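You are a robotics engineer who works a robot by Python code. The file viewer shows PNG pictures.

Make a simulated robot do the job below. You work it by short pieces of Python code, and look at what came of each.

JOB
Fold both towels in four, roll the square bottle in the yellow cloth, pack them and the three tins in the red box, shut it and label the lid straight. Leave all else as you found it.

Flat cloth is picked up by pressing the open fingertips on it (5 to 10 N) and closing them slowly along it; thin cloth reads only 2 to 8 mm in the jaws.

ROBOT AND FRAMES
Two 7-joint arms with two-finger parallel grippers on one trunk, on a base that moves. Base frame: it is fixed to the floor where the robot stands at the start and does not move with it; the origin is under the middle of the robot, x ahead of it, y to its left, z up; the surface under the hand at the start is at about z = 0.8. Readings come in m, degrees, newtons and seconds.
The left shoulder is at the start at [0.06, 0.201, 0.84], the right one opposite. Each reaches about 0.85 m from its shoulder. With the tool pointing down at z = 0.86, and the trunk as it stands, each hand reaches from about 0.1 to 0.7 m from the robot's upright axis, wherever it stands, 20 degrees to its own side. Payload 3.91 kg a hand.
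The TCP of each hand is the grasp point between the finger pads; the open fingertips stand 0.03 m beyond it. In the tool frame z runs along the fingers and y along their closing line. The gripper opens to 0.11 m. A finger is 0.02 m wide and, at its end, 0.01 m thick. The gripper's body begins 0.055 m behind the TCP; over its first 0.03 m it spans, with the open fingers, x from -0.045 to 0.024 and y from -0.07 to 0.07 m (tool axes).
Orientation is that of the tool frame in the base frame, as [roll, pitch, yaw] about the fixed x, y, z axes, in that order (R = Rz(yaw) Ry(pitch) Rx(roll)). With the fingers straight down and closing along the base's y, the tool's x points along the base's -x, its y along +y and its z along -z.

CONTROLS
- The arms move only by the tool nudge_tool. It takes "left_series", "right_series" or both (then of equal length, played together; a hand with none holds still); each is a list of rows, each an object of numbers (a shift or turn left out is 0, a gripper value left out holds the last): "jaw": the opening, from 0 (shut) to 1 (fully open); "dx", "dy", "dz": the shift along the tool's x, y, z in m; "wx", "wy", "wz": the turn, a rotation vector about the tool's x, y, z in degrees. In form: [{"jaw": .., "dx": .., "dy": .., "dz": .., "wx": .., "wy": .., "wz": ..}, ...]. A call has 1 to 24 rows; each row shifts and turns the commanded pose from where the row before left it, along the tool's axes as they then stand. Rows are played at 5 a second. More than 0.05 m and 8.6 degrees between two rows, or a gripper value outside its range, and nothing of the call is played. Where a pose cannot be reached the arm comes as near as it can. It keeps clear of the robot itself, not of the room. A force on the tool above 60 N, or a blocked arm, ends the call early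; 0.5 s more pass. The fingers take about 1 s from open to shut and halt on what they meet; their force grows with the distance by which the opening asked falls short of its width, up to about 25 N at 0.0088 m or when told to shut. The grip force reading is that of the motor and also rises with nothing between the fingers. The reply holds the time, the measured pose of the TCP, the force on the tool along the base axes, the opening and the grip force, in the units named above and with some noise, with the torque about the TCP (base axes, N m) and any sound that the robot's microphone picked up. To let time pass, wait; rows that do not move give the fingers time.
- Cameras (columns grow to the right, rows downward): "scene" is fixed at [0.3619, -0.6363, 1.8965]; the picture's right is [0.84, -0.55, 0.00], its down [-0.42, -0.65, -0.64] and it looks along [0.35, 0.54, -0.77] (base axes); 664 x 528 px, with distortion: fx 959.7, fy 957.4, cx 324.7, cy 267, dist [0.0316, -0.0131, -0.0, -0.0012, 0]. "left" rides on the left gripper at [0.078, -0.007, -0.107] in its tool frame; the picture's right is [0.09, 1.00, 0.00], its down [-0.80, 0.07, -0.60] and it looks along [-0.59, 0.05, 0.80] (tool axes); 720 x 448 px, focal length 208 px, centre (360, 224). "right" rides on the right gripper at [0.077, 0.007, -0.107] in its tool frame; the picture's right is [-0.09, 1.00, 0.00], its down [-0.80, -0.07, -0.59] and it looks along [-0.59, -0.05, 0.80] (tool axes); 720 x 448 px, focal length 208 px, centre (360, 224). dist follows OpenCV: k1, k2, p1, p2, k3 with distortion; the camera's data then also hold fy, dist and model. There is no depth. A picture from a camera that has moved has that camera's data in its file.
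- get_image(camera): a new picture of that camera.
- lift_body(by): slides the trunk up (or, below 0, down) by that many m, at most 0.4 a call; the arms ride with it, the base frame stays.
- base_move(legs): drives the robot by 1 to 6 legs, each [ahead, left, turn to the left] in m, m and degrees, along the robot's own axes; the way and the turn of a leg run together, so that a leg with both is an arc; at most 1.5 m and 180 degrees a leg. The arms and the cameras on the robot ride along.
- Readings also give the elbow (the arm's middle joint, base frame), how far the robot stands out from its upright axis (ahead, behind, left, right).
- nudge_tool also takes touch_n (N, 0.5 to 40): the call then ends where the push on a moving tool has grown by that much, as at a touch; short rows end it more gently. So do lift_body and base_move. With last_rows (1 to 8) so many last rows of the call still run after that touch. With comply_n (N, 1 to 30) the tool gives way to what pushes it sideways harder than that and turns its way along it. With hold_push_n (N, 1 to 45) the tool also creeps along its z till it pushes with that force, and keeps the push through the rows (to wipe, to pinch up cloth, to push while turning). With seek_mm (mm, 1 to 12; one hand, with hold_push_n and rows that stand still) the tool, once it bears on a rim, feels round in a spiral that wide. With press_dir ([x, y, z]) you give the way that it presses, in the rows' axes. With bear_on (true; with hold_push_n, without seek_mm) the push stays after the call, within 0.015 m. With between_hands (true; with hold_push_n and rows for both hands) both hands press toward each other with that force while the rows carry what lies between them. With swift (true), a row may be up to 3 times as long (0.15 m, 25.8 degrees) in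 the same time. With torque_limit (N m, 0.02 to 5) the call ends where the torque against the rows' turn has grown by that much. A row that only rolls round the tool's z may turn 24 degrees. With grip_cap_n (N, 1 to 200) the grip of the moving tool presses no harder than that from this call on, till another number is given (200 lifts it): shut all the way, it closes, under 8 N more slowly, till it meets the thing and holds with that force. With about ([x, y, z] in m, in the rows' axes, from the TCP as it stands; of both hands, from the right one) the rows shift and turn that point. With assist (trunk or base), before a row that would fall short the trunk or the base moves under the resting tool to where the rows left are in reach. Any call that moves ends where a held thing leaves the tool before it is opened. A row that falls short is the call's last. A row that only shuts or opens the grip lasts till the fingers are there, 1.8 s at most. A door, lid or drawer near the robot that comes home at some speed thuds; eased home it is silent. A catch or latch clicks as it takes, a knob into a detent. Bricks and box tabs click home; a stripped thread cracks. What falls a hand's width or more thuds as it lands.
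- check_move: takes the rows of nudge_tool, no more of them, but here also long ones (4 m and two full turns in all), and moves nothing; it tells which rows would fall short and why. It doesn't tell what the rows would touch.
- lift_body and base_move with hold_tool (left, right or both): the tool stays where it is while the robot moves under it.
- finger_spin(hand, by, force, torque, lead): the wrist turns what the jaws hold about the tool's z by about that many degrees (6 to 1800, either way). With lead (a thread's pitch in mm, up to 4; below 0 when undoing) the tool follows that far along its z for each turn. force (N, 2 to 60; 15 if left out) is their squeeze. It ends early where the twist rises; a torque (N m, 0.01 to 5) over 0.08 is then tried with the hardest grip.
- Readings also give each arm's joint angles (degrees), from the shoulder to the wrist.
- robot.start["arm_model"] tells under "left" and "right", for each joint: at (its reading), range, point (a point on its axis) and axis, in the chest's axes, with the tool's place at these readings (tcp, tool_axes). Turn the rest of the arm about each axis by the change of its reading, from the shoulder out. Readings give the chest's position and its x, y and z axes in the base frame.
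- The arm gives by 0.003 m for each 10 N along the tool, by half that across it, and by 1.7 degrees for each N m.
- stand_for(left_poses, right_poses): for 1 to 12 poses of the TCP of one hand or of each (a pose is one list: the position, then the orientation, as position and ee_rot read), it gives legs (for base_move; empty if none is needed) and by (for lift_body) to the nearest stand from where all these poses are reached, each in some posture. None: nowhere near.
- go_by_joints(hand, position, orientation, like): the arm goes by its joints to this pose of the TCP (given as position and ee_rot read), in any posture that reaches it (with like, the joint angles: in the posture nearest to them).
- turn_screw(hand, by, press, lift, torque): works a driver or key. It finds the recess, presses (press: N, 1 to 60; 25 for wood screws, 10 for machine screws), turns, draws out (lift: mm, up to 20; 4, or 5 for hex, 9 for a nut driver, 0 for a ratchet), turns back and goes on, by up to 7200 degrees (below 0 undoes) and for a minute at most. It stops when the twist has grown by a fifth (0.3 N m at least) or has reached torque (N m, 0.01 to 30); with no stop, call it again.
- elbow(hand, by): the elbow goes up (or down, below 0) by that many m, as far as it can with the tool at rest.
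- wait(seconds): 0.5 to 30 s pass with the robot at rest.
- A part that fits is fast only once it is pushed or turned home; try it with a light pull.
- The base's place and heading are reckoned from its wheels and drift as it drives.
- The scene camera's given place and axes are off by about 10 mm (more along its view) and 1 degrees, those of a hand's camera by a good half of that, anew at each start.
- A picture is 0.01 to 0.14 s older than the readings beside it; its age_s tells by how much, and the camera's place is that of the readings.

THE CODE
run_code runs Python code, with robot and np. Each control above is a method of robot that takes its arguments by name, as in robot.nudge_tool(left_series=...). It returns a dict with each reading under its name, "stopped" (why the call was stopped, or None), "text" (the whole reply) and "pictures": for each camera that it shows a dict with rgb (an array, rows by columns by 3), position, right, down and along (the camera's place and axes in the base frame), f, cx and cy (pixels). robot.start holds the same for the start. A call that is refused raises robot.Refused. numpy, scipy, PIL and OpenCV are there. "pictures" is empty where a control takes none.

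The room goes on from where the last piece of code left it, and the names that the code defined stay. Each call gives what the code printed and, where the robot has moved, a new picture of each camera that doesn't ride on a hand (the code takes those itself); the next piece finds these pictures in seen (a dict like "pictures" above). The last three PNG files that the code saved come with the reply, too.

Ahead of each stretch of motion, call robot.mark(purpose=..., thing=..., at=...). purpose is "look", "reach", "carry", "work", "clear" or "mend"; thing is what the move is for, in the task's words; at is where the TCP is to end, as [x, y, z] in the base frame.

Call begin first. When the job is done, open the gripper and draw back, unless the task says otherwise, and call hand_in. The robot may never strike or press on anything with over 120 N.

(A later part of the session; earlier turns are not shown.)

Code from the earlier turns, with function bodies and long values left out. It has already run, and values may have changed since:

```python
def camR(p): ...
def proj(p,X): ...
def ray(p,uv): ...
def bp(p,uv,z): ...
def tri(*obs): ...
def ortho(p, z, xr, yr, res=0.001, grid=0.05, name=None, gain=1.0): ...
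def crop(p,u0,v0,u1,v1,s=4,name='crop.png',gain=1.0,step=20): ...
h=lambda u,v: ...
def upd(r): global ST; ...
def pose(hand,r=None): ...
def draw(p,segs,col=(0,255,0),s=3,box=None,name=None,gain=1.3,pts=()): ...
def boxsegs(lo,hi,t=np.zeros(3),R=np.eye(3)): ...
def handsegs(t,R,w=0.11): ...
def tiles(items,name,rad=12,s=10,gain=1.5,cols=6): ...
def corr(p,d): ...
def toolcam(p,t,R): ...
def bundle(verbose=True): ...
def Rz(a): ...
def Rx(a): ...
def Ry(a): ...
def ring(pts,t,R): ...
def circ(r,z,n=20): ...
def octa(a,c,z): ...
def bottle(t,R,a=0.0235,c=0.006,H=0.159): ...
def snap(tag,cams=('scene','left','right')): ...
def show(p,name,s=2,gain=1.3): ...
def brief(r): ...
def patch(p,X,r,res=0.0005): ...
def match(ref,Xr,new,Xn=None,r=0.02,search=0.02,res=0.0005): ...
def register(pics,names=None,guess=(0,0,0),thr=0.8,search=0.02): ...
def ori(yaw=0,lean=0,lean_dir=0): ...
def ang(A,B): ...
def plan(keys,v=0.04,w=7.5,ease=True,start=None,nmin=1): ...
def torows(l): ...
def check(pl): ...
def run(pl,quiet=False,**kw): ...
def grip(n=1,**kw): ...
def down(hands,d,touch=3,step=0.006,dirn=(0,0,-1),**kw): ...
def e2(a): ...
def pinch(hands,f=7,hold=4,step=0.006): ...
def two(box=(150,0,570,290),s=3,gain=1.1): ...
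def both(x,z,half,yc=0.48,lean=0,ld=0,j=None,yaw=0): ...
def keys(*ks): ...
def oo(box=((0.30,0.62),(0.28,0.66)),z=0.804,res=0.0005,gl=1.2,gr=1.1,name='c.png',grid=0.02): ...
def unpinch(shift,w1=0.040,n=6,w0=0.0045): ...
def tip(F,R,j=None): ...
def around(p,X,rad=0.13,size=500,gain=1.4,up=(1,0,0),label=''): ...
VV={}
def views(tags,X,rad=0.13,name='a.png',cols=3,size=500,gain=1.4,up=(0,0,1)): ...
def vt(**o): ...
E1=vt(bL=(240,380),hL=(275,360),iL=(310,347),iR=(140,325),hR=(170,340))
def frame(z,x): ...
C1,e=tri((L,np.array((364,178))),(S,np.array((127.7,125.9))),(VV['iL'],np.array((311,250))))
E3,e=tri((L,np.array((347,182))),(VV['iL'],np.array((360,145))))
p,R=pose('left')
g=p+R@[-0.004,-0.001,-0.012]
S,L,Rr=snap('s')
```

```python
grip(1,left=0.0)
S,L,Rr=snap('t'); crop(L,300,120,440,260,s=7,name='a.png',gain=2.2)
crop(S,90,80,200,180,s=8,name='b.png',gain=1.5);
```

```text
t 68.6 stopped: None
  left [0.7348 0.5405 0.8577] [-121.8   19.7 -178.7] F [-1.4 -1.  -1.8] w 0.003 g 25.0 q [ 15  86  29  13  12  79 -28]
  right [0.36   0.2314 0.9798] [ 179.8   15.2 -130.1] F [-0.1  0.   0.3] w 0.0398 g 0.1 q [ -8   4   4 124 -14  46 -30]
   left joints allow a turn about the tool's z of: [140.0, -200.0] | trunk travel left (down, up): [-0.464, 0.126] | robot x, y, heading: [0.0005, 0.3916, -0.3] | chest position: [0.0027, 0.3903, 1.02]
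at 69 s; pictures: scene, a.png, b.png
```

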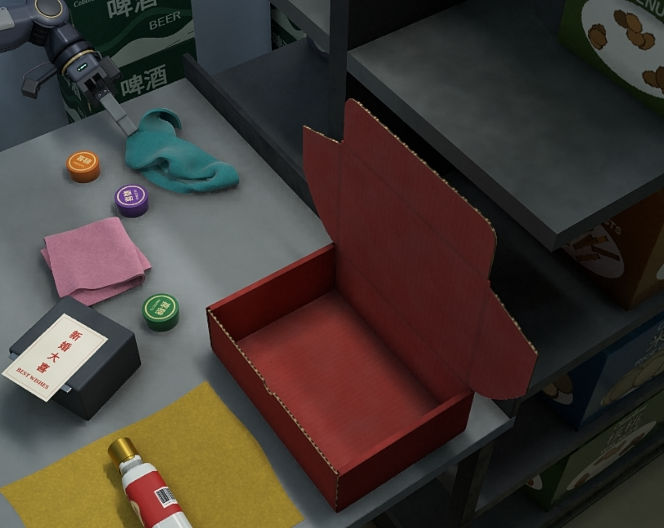

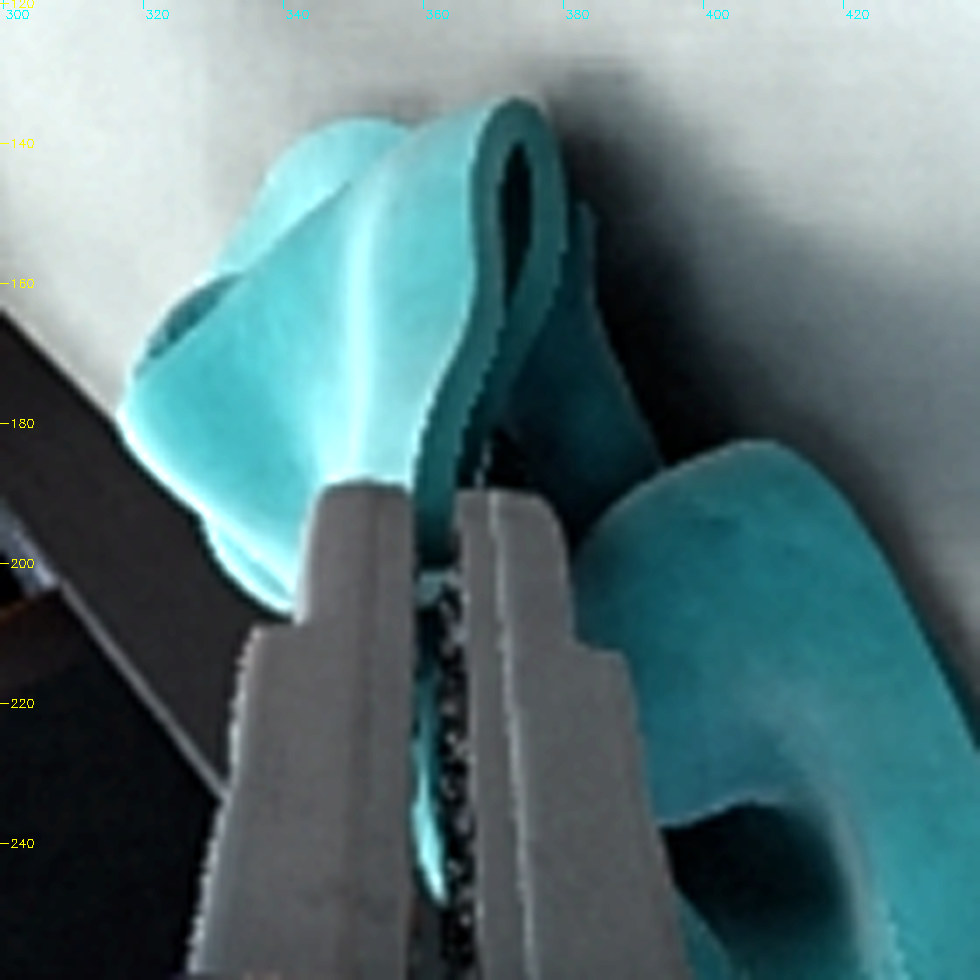

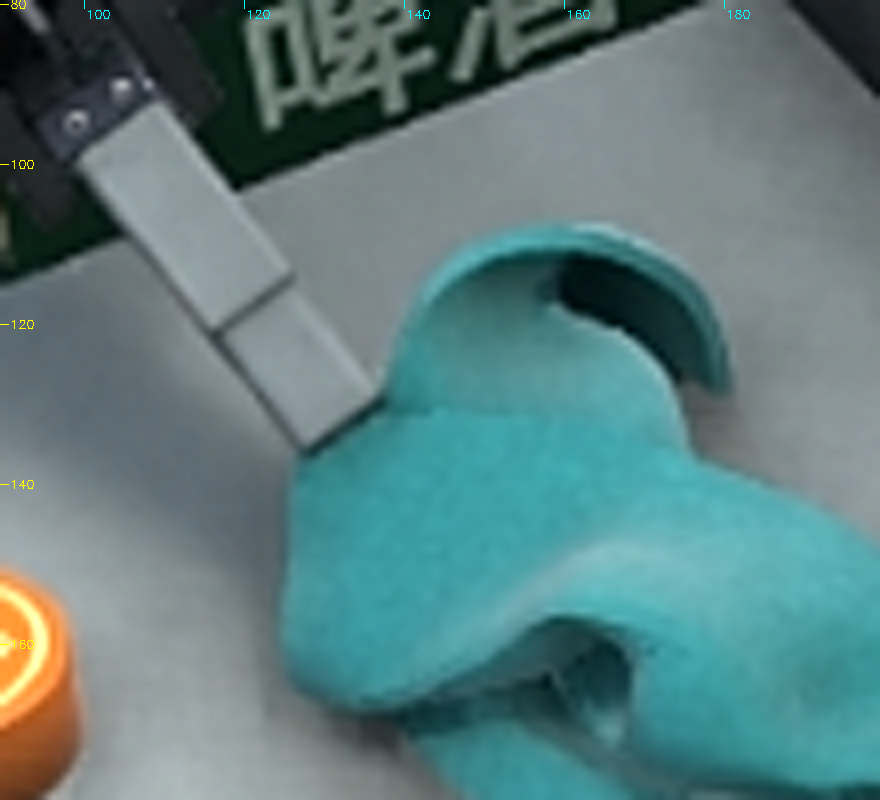

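```python
p,R=pose('left'); pR,RR=pose('right')
Rh=frame((0.42,-0.40,-0.81),(-0.88,0,-0.45))
Rm=frame((0.55,-0.62,-0.56),(-0.75,0,-0.6))
pl=plan({'left':[tip((0.738,0.515,0.89),R),tip((0.745,0.505,1.02),Rm),tip((0.72,0.49,1.16),Rm),tip((0.66,0.46,1.205),frame((0.5,-0.5,-0.7),(-0.82,0,-0.5))),tip((0.58,0.43,1.205),Rh)],
         'right':[(pR+[0,0,0.002],ori(50,20,50)),((0.37,0.235,0.985),ori(48,38,48)),((0.385,0.24,0.99),ori(46,58,46)),((0.395,0.245,0.99),ori(45,68,45)),((0.40,0.25,0.99),ori(45,75,45))]},v=0.035)
c=check(pl)
if 'every row' in c['text']:
    robot.mark(purpose='work',thing='teal towel',at=pl['left'][-1][0].tolist())
    run(pl)
    S,L,Rr=snap('u'); two((180,0,540,290),s=3,gain=1.4); crop(S,0,0,200,280,s=4,name='c.png',gain=1.5)
```

```text
16 rows; check: every row is in reach
t 72.3 stopped: None
  left [0.5675 0.4398 1.2291] [-156.6   27.3 -180. ] F [-1.  -1.  -1.4] w 0.0029 g 24.9 q [-19  27  10  58 -11  70  18]
  right [0.3999 0.2492 0.99  ] [-179.4   75.2 -134.4] F [-0.3  0.2  0.2] w 0.0398 g 0.1 q [   4   13  -15  142  106   54 -167]
   left joints allow a turn about the tool's z of: [200.0, -160.0] | right joints allow a turn about the tool's z of: [340.0, 0.0] | trunk travel left (down, up): [-0.464, 0.126] | robot x, y, heading: [0.0005, 0.3916, -0.3] | chest position: [0.0021, 0.3899, 1.02]
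  miss left [ 0.1 -2.2 -0.3] 0.3
  miss right [-0.1 -0.8  0. ] 0.3
at 73 s; pictures: scene, a.png, b.png, c.png
```

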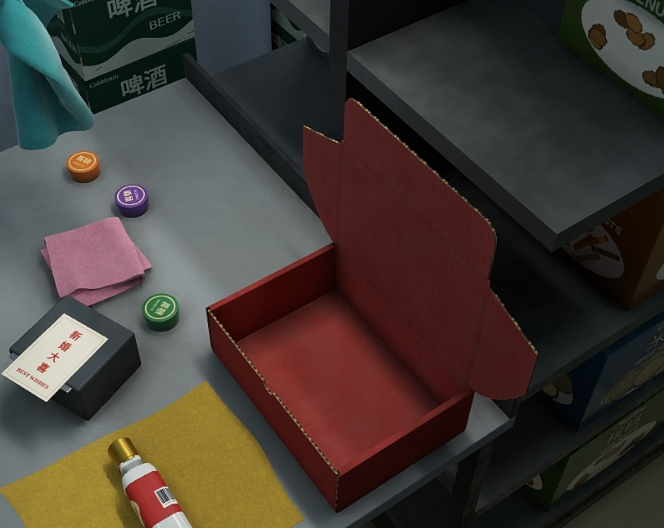

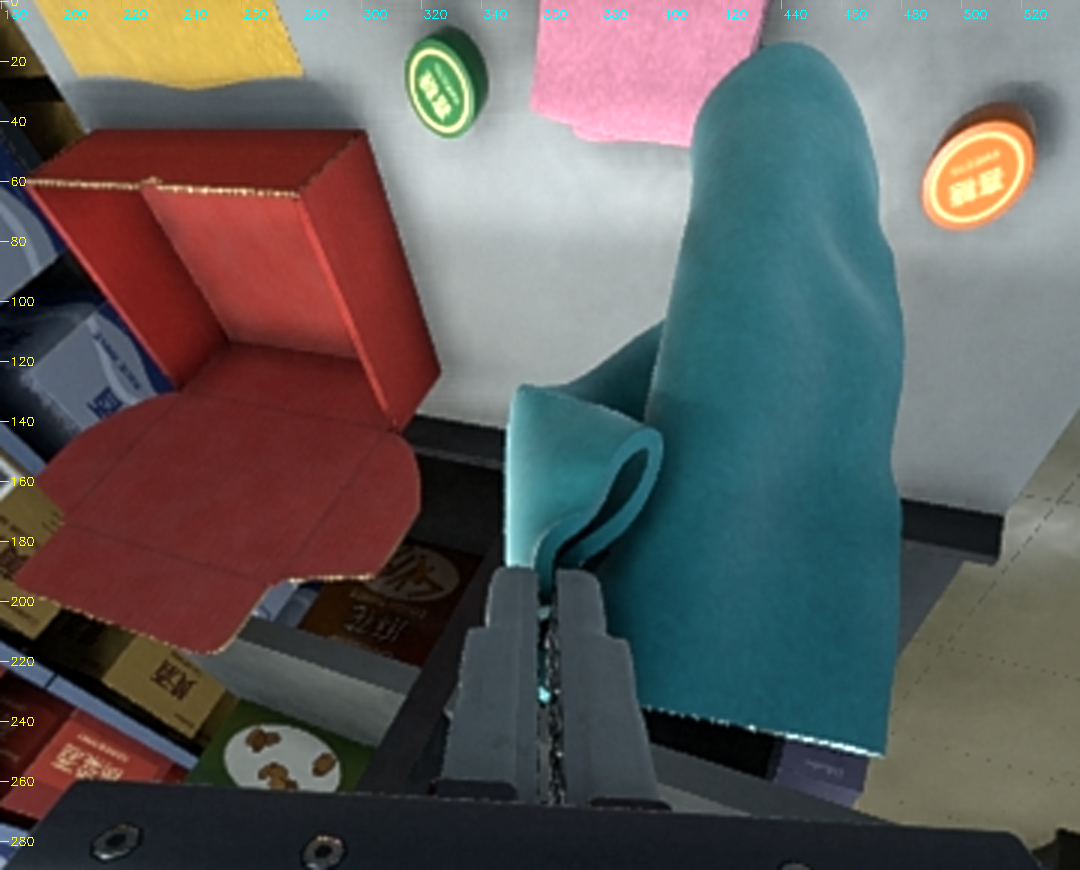

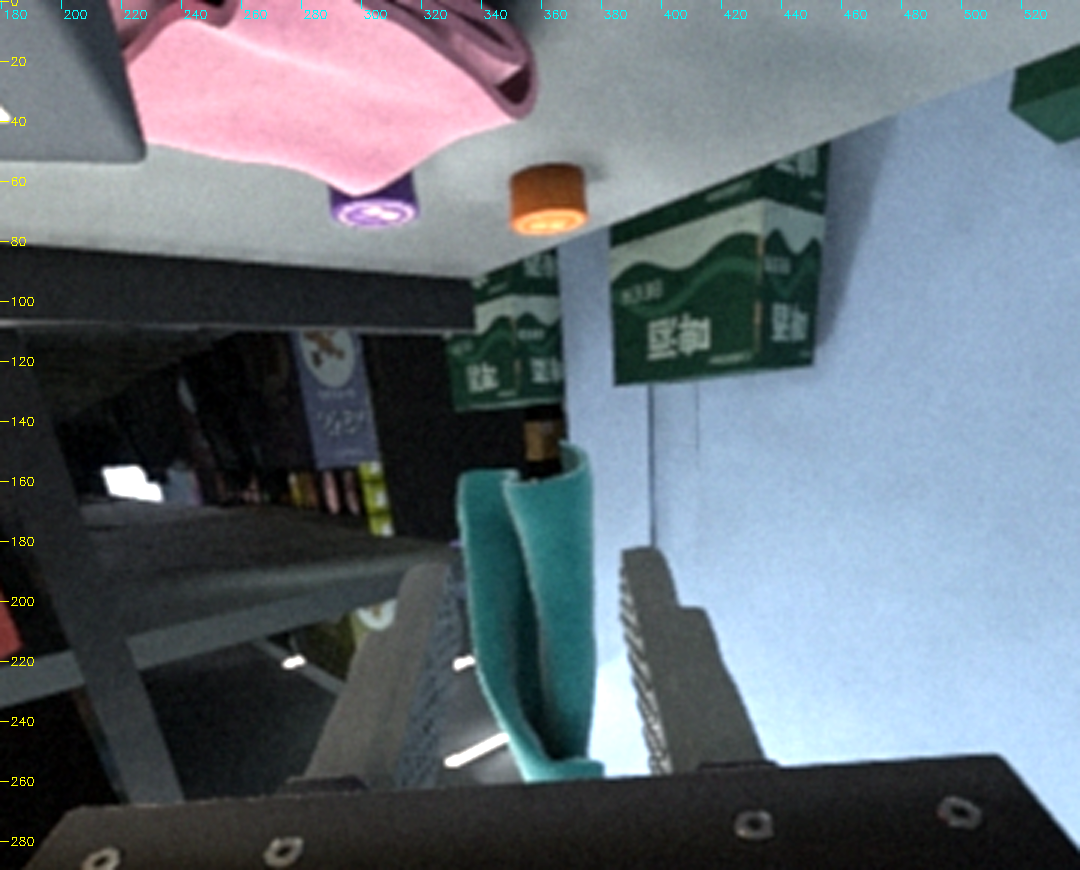

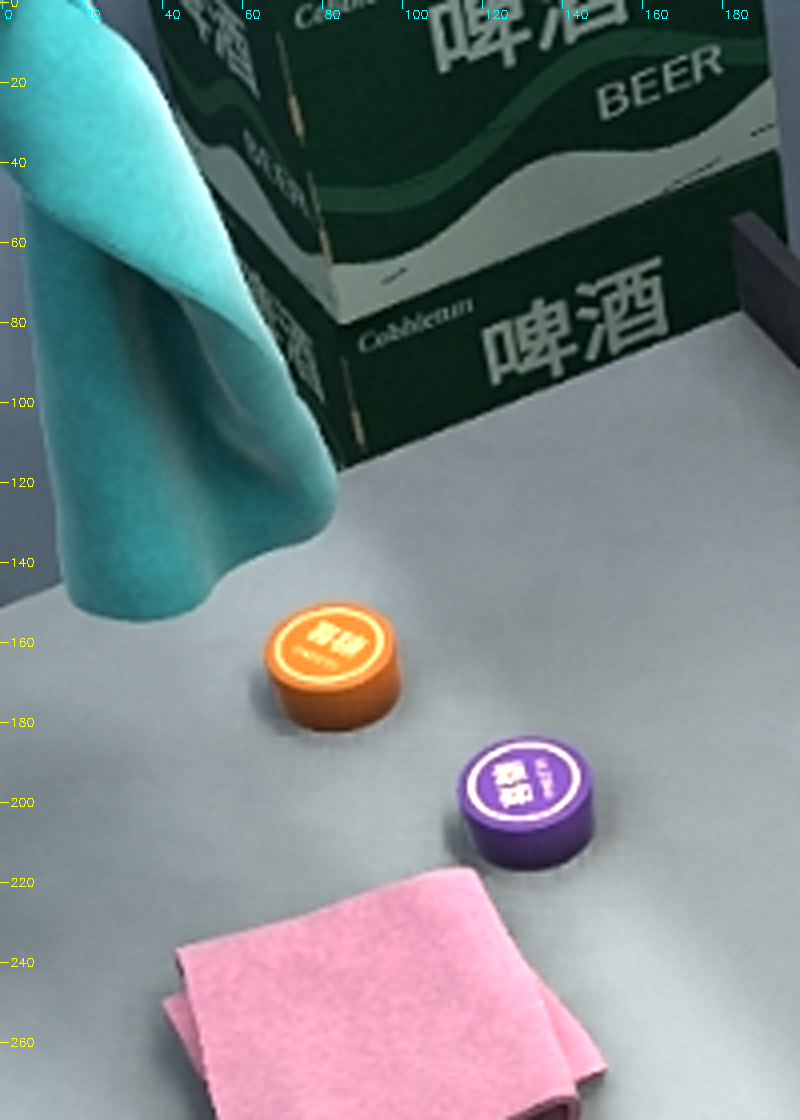

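```python
crop(L,320,100,500,270,s=6,name='a.png',gain=2.0)
crop(Rr,310,130,410,270,s=7,name='b.png',gain=1.6)
for uv in [(474,251),(395,236),(400,145),(353,128),(445,14)]:
    d=ray(L,uv); print(uv,d,[np.round(L['position']+d*t,3) for t in(0.12,0.16,0.2,0.28)])
for uv in [(366,146),(348,160),(333,158),(376,155),(380,255)]:
    d=ray(Rr,uv); print(uv,[np.round(Rr['position']+d*t,3) for t in(0.3,0.35,0.4,0.45)])
print(tri((L,np.array((445,15))),(S,np.array((22,150))),(Rr,np.array((368,160)))))
print(tri((S,np.array((82,128))),(Rr,np.array((334,158)))))
```

```text
(474, 251) [ 0.8669  0.2332 -0.4405] [array([0.559, 0.501, 1.226]), array([0.594, 0.51 , 1.209]), array([0.629, 0.519, 1.191]), array([0.698, 0.538, 1.156])]
(395, 236) [ 0.9058 -0.0999 -0.4118] [array([0.564, 0.461, 1.23 ]), array([0.6  , 0.457, 1.213]), array([0.636, 0.453, 1.197]), array([0.709, 0.445, 1.164])]
(400, 145) [ 0.6586 -0.1921 -0.7276] [array([0.534, 0.45 , 1.192]), array([0.561, 0.442, 1.163]), array([0.587, 0.434, 1.134]), array([0.64 , 0.419, 1.076])]
(353, 128) [ 0.5925 -0.3991 -0.6998] [array([0.526, 0.425, 1.195]), array([0.55 , 0.409, 1.167]), array([0.574, 0.393, 1.139]), array([0.621, 0.361, 1.083])]
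(445, 14) [ 0.2985 -0.1331 -0.9451] [array([0.491, 0.457, 1.166]), array([0.503, 0.451, 1.128]), array([0.515, 0.446, 1.09 ]), array([0.539, 0.435, 1.015])]
(366, 146) [array([0.521, 0.383, 0.953]), array([0.556, 0.418, 0.955]), array([0.591, 0.453, 0.957]), array([0.627, 0.489, 0.958])]
(348, 160) [array([0.538, 0.363, 0.969]), array([0.576, 0.395, 0.974]), array([0.614, 0.427, 0.978]), array([0.652, 0.459, 0.982])]
(333, 158) [array([0.55 , 0.347, 0.965]), array([0.591, 0.377, 0.968]), array([0.631, 0.406, 0.972]), array([0.671, 0.436, 0.975])]
(376, 155) [array([0.511, 0.391, 0.966]), array([0.545, 0.428, 0.97 ]), array([0.578, 0.464, 0.974]), array([0.612, 0.501, 0.977])]
(380, 255) [array([0.484, 0.358, 1.098]), array([0.514, 0.39 , 1.124]), array([0.543, 0.421, 1.15 ]), array([0.572, 0.452, 1.176])]
(array([0.5532, 0.4247, 0.9737]), [array([-5.2,  0.9]), array([ 1.3, -2.4]), array([ 3. , -2.2])])
(array([0.6388, 0.4167, 0.9741]), [array([1.4, 1.1]), array([1.1, 0.6])])
at 73 s; pictures: a.png, b.png
```

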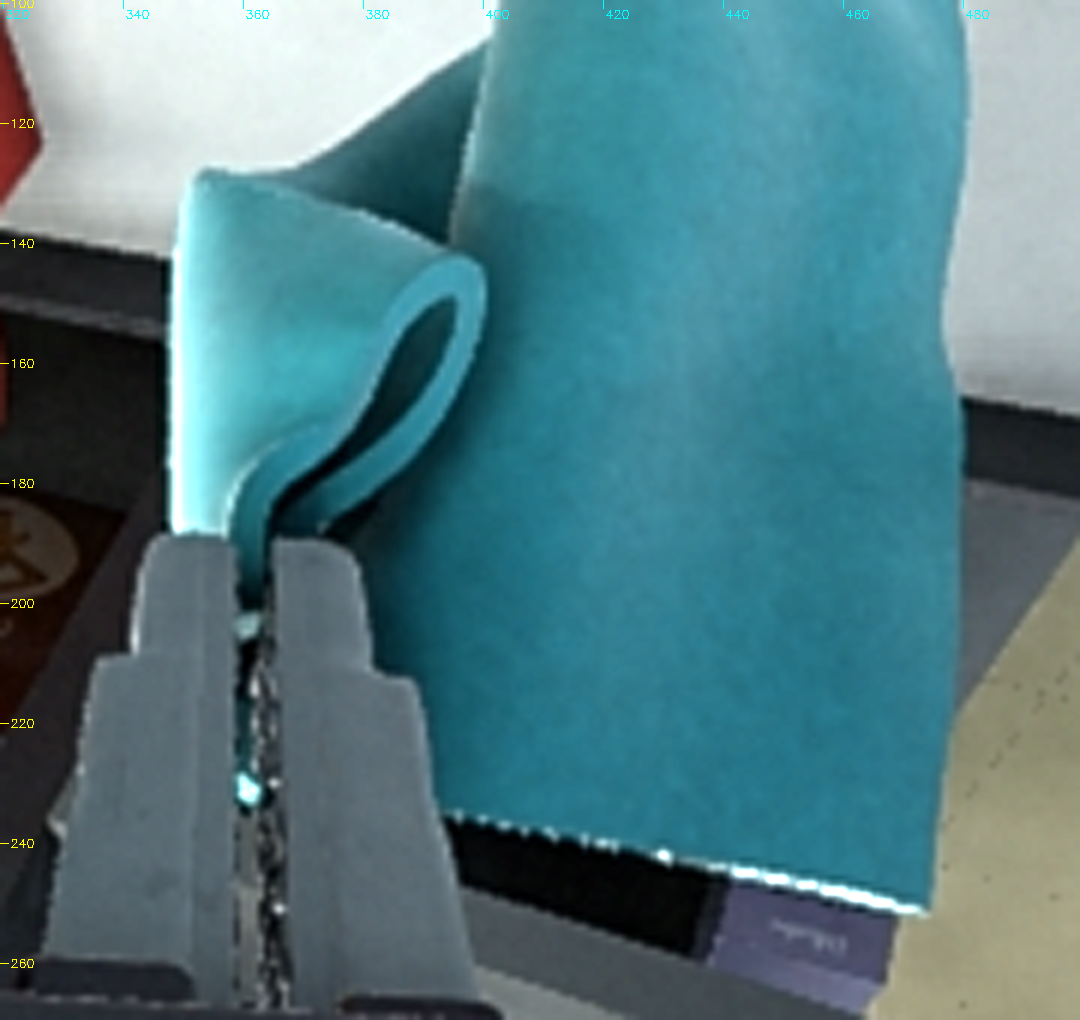

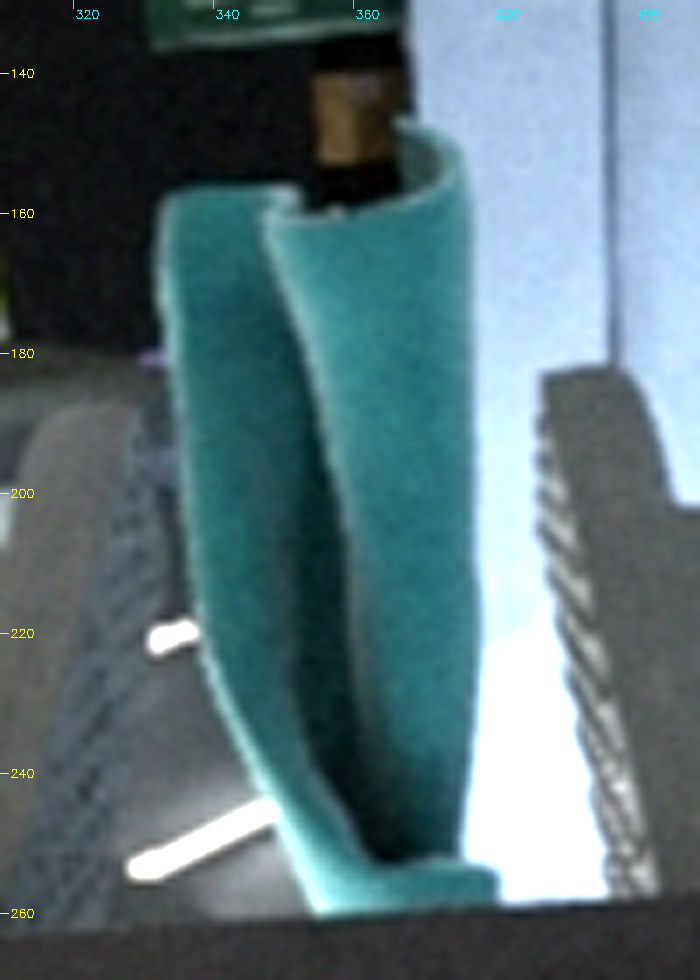

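```python
RLf=ori(100,25,-85)
pl=plan({'left':[tip((0.54,0.49,1.095),RLf)]},v=0.03,w=7)
c=check(pl)
if 'every row' in c['text']:
    robot.mark(purpose='work',thing='teal towel',at=pl['left'][-1][0].tolist())
    run(pl)
    S,L,Rr=snap('v'); crop(L,220,40,560,290,s=4,name='a.png',gain=1.6); crop(Rr,290,50,470,270,s=5,name='b.png',gain=1.4); crop(S,0,0,200,280,s=4,name='c.png',gain=1.5)
```

```text
18 rows; check: every row is in reach
t 79.4 stopped: None
  left [0.5391 0.502  1.1219] [177.7 -24.9 -79.4] F [-0.2  0.1 -0.8] w 0.0028 g 24.7 q [-16  30  -7  64   8  83 109]
  right [0.3996 0.2492 0.99  ] [-179.4   75.2 -134.4] F [-0.2  0.1  0.3] w 0.0398 g 0.0 q [   4   13  -15  142  106   54 -167]
   left joints allow a turn about the tool's z of: [310.0, -70.0] | trunk travel left (down, up): [-0.464, 0.126] | robot x, y, heading: [0.0005, 0.3916, -0.3] | chest position: [0.0021, 0.39, 1.0197]
  miss left [ 0.2 -0.6 -0.3] 0.1
at 80 s; pictures: scene, a.png, b.png, c.png
```

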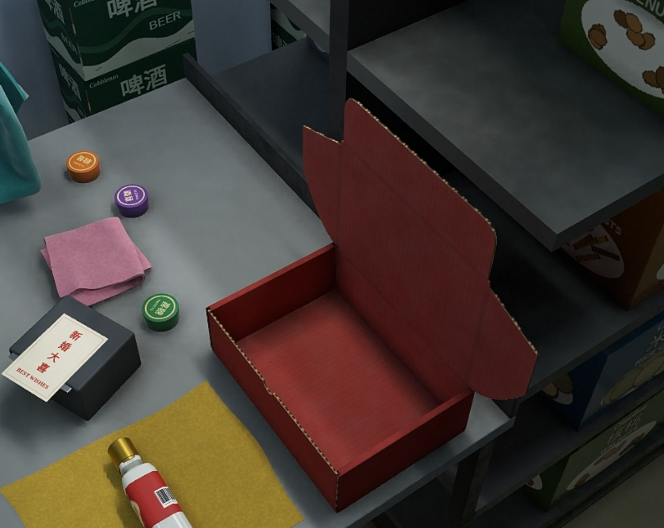

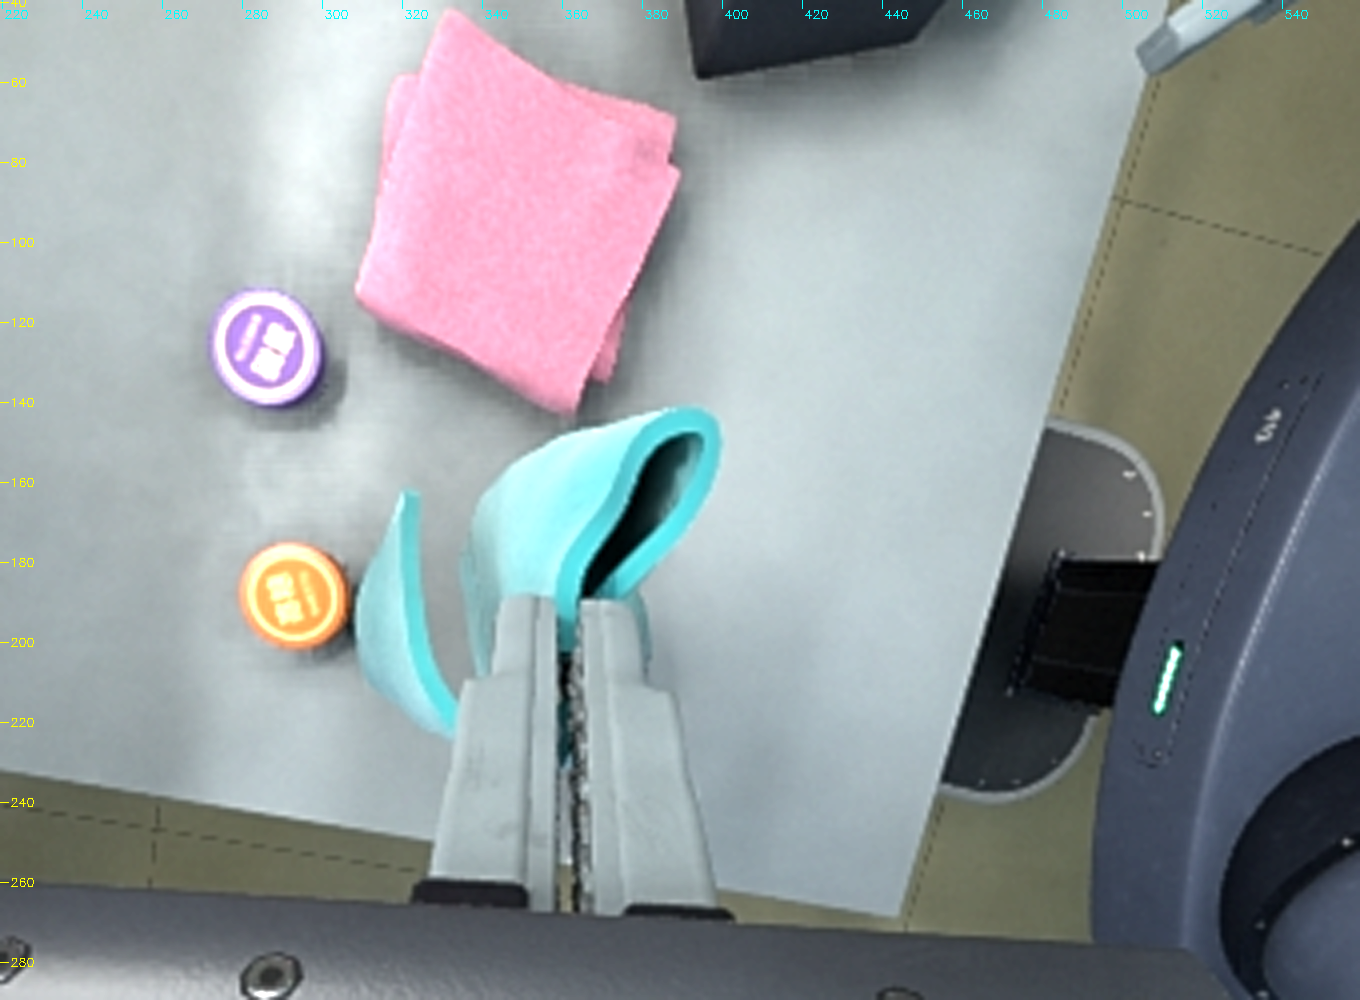

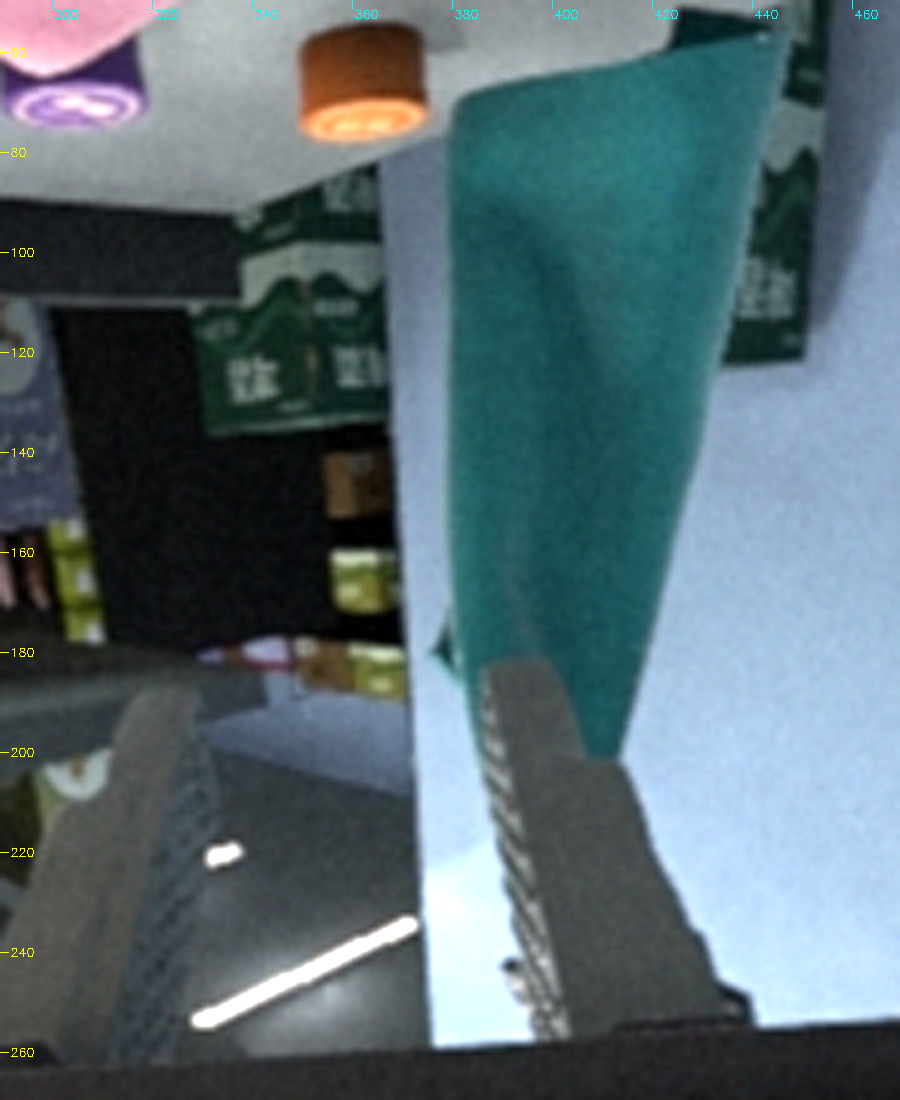

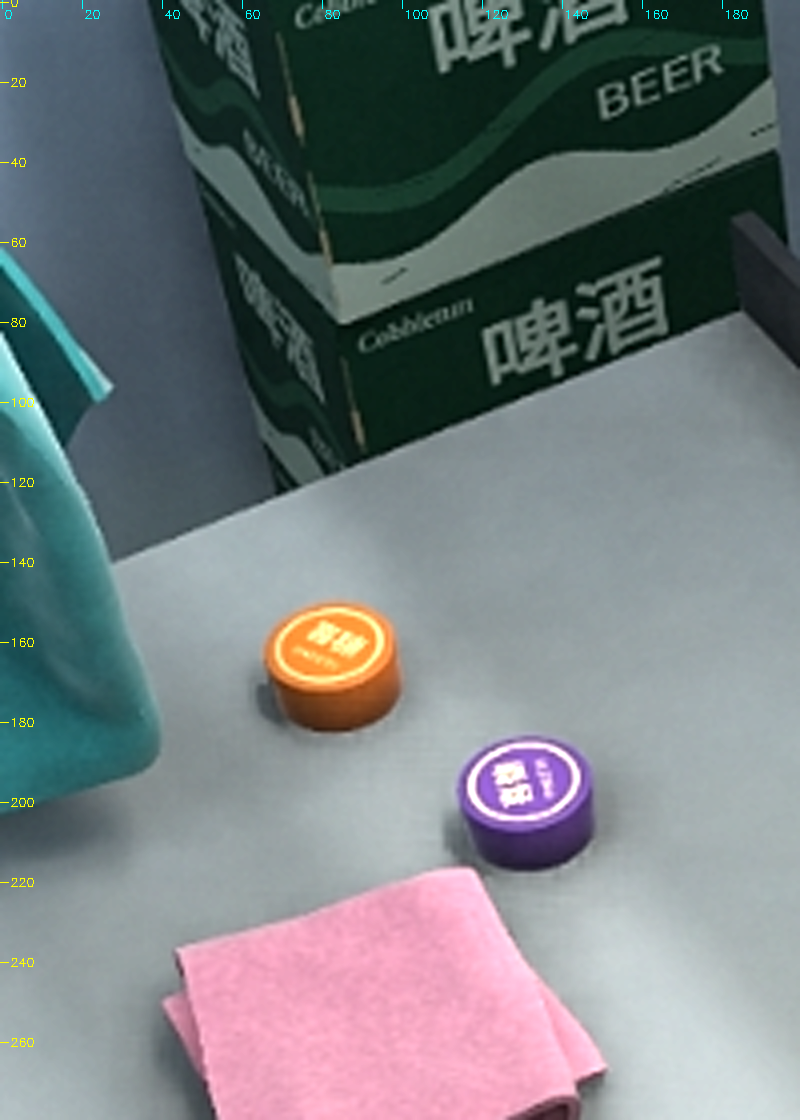

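```python
def T3(**o):
    X,e=tri(*[({'S':S,'L':L,'R':Rr}[k],np.array(uv,float)) for k,uv in o.items()]); print(X,e); return X
C2=T3(L=(321.8,162),S=(27.5,96.2),R=(376,180.5))
Ea=T3(L=(324,193),S=(0,62))
Eb=T3(L=(314,178),S=(16,111))
for uv in [(335,178),(338,200),(346,158),(308,195),(333,223)]: print(uv,bp(L,uv,C2[2]),bp(L,uv,C2[2]-0.08))
print(tri((S,np.array((38,187))),(Rr,np.array((381,71)))))
print(L['position'])
```

```text
[0.5842 0.4654 1.021 ] [array([-1.7,  0.4]), array([-1.6,  1. ]), array([-0.6,  0.3])]
[0.5696 0.4911 1.07  ] [array([0.2, 0.1]), array([ 0.1, -0. ])]
[0.5803 0.4838 0.9903] [array([9.2, 2.9]), array([ 7.4, -3.2])]
(335, 178) [0.5659 0.477  1.021 ] [0.5698 0.4771 0.941 ]
(338, 200) [0.5578 0.4988 1.021 ] [0.5588 0.5066 0.941 ]
(346, 158) [0.5593 0.4545 1.021 ] [0.5609 0.4467 0.941 ]
(308, 195) [0.5897 0.5011 1.021 ] [0.602  0.5097 0.941 ]
(333, 223) [0.5576 0.5247 1.021 ] [0.5585 0.5417 0.941 ]
(array([0.5654, 0.4734, 0.8484]), [array([0.2, 0.1]), array([0.2, 0.1])])
[0.555  0.4767 1.2463]
at 80 s; pictures: none, as the robot has not moved
```

```python
Rr2=ori(104,75,104)
print(Rr2)
pre=tip(C2-Rr2[:,2]*0.035,Rr2,0.22)
pl=plan({'right':[((0.50,0.31,1.015),ori(75,75,75),0.3),pre]},v=0.03,w=7)
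full=plan({'right':[((0.50,0.31,1.015),ori(75,75,75),0.3),pre,tip(C2+Rr2[:,2]*0.02,Rr2),tip((0.52,0.33,1.09),ori(92,30,92)),tip((0.38,0.37,1.08),ori(90,25,90))]})
c=check(full)
if 'every row' in c['text']:
    robot.mark(purpose='reach',thing='teal towel',at=C2.tolist())
    run(pl)
    S,L,Rr=snap('w'); crop(L,220,40,560,290,s=4,name='a.png',gain=1.3); crop(Rr,280,60,460,270,s=5,name='b.png',gain=1.5); crop(S,0,0,200,280,s=4,name='c.png',gain=1.5)
```

```text
[[ 0.0626 -0.9703 -0.2337]
 [-0.2511 -0.2419  0.9372]
 [-0.9659  0.     -0.2588]]
21 rows; check: every row is in reach
t 84.7 stopped: None
  left [0.5389 0.5024 1.122 ] [177.8 -24.9 -79.6] F [ 0.  -0.2 -1.1] w 0.0028 g 24.6 q [-16  30  -7  65   8  83 109]
  right [0.6003 0.4031 1.0372] [179.2  75.1 -76.8] F [-0.1  0.1  0.4] w 0.0248 g 0.0 q [  -7   61   -6   50   59   90 -109]
   right joints allow a turn about the tool's z of: [280.0, -70.0] | trunk travel left (down, up): [-0.464, 0.126] | robot x, y, heading: [0.0005, 0.3916, -0.3] | chest position: [0.0031, 0.3903, 1.0195]
  miss right [ 0.9 -1.3 -0.7] 0.2
at 85 s; pictures: scene, a.png, b.png, c.png
```

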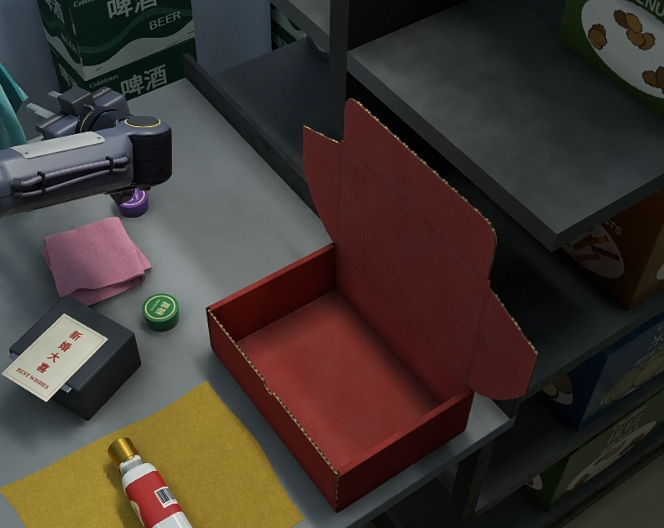

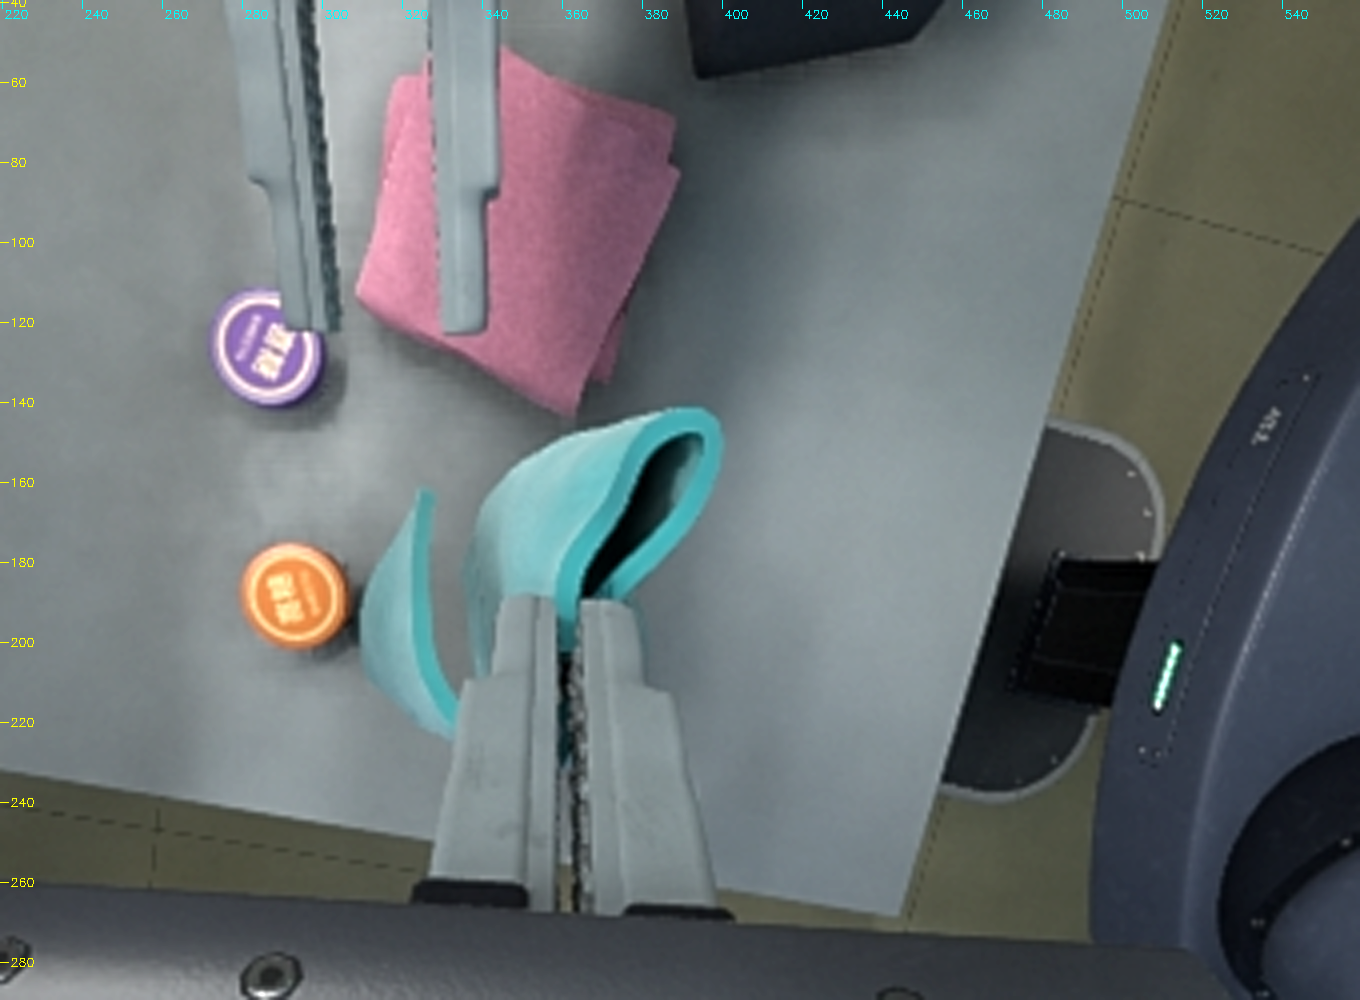

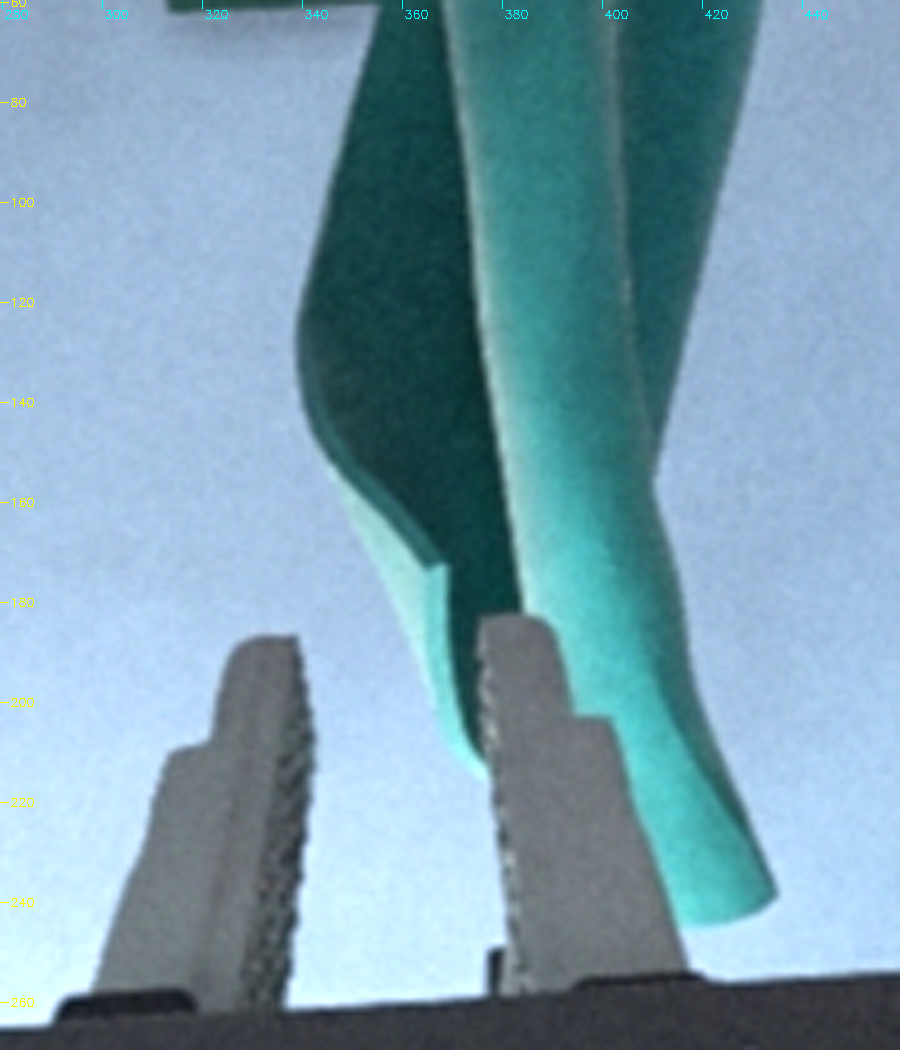

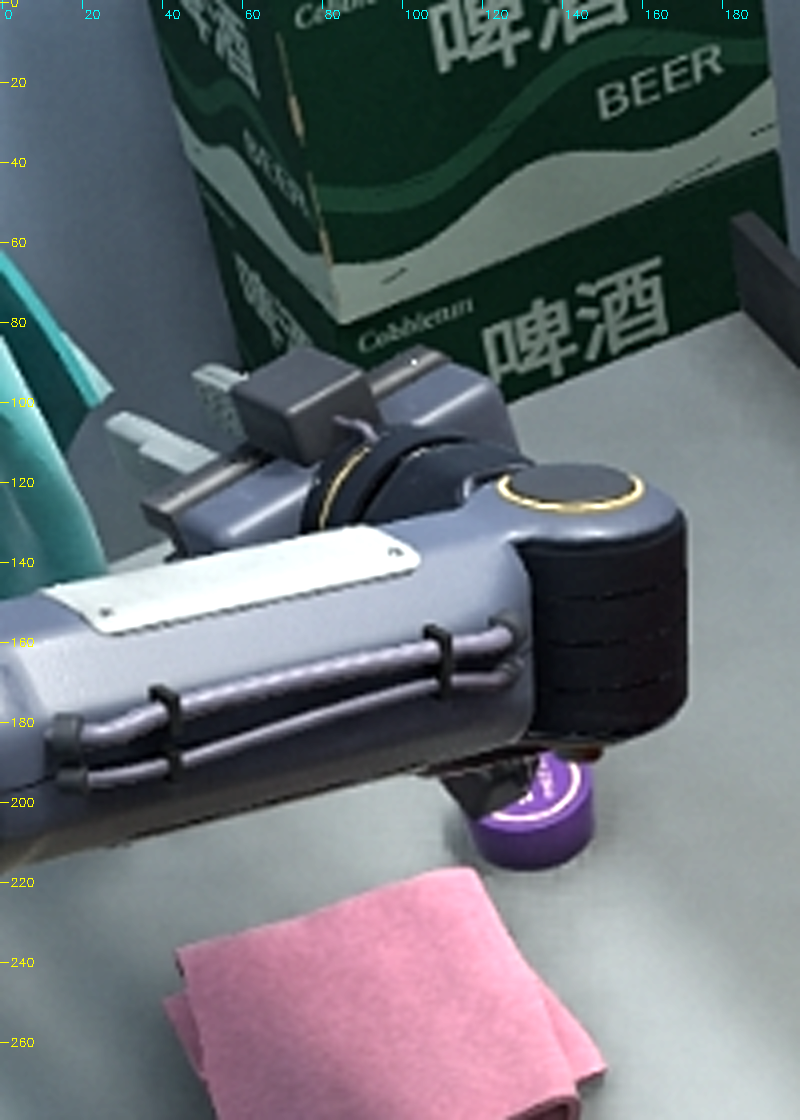

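```python
C2=T3(L=(325.7,162),R=(366.5,172.5),S=(26.5,97))
p,R=pose('right'); ct=R.T@(C2-p); print(ct)
g=p+R@(ct+[-0.002,-0.006,-0.006])
robot.mark(purpose='reach',thing='teal towel',at=g.tolist())
run(plan({'right':[(g,R,0.22)]},v=0.016))
S,L,Rr=snap('x0'); crop(L,280,100,440,250,s=5,name='a.png',gain=1.3); crop(Rr,300,120,420,270,s=5,name='b.png',gain=1.5)
```

```text
[0.5806 0.4639 1.02  ] [array([-1.6, -0.3]), array([-2.8,  2.1]), array([-2.5,  2.2])]
[0.0002 0.0044 0.066 ]
t 86.0 stopped: None
  left [0.5389 0.5026 1.1219] [177.8 -24.9 -79.6] F [-0.3 -0.1 -1. ] w 0.0028 g 24.7 q [-16  30  -7  65   8  83 109]
  right [0.5882 0.4608 1.0232] [179.2  75.1 -76.8] F [-0.2  0.   0.5] w 0.0248 g 0.0 q [ -12   62   -6   53   61   84 -110]
   right joints allow a turn about the tool's z of: [280.0, -60.0] | trunk travel left (down, up): [-0.464, 0.126] | robot x, y, heading: [0.0005, 0.3916, -0.3] | chest position: [0.0031, 0.3905, 1.0198]
  miss right [ 0.5  0.6 -0.3] 0.0
at 86 s; pictures: scene, a.png, b.png
```

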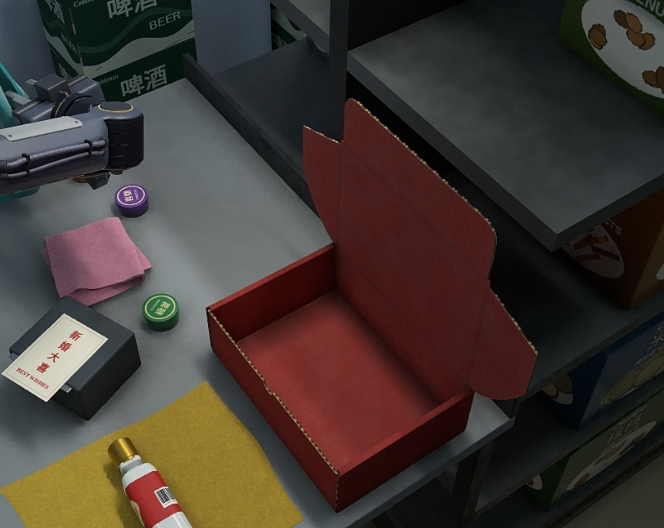

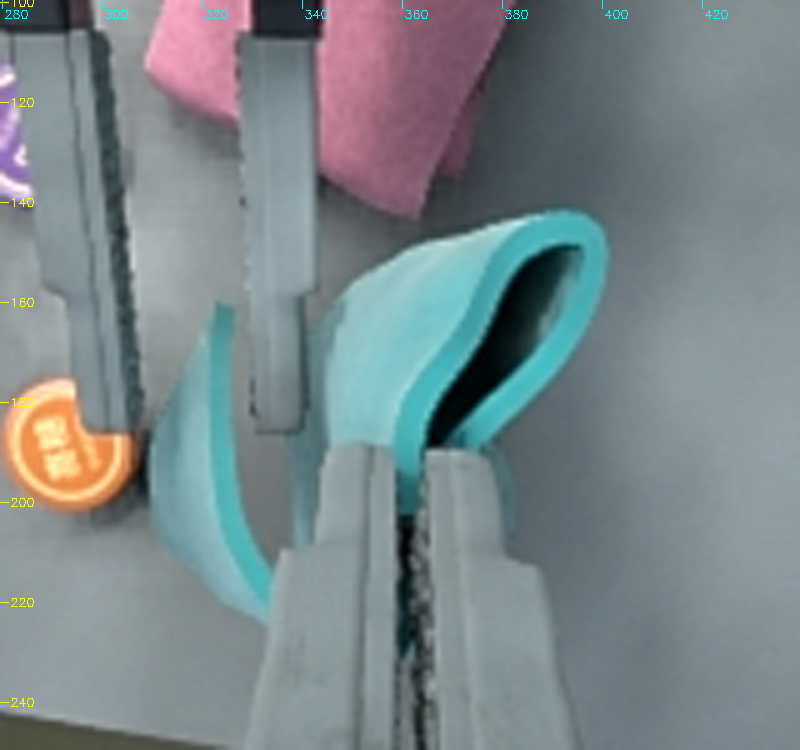

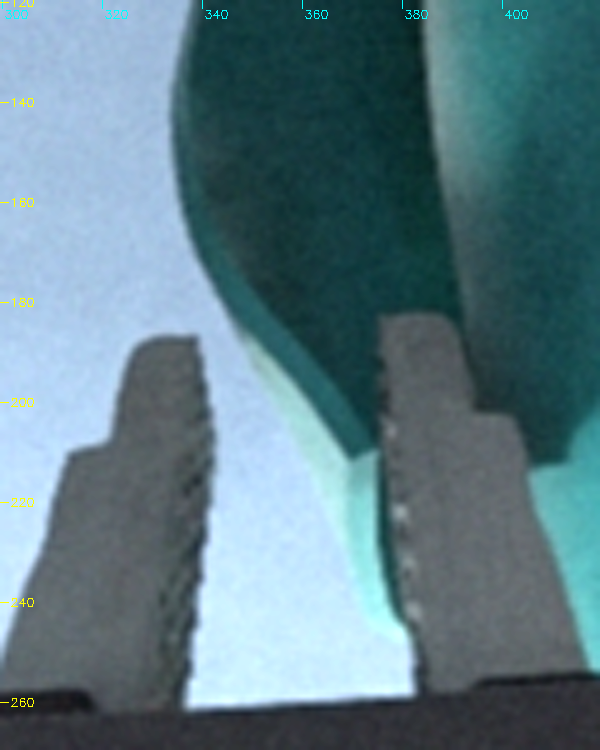

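```python
grip(1,right=0.0)
p,R=pose('left'); g=p+np.array([-0.005,0.04,0.055])
robot.mark(purpose='mend',thing='teal towel',at=g.tolist())
run(plan({'left':[(g,R)]},v=0.008,ease=False),grip_cap_n=4,touch_n=7)
S,L,Rr=snap('x'); crop(L,240,60,500,280,s=4,name='a.png',gain=1.3); crop(Rr,260,40,480,270,s=4,name='b.png',gain=1.5)
```

```text
t 88.6 stopped: None
  left [0.5389 0.5026 1.1219] [177.8 -24.9 -79.6] F [-0.4 -0.4 -0.9] w 0.0028 g 25.2 q [-16  30  -7  65   8  83 109]
  right [0.588  0.4606 1.0236] [178.9  75.1 -77.1] F [-0.4  0.2  0.3] w 0.0029 g 25.0 q [ -12   62   -6   53   61   84 -110]
   right joints allow a turn about the tool's z of: [280.0, -60.0] | trunk travel left (down, up): [-0.464, 0.126] | robot x, y, heading: [0.0005, 0.3916, -0.3] | chest position: [0.0031, 0.3905, 1.0198]
t 92.0 stopped: None
  left [0.5345 0.543  1.1764] [177.7 -24.9 -79.6] F [-0.8 -0.1 -1.2] w 0.0029 g 3.3 q [-14  28  -7  55   8  94 108]
  right [0.5881 0.4607 1.0235] [178.9  75.1 -77.1] F [-0.4  0.   0.4] w 0.0029 g 25.0 q [ -12   62   -6   53   61   84 -110]
   left joints allow a turn about the tool's z of: [300.0, -70.0] | trunk travel left (down, up): [-0.464, 0.126] | robot x, y, heading: [0.0005, 0.3916, -0.3] | chest position: [0.0031, 0.3906, 1.0198]
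  miss left [ 0.6  0.4 -0.5] 0.1
at 92 s; pictures: scene, a.png, b.png
```

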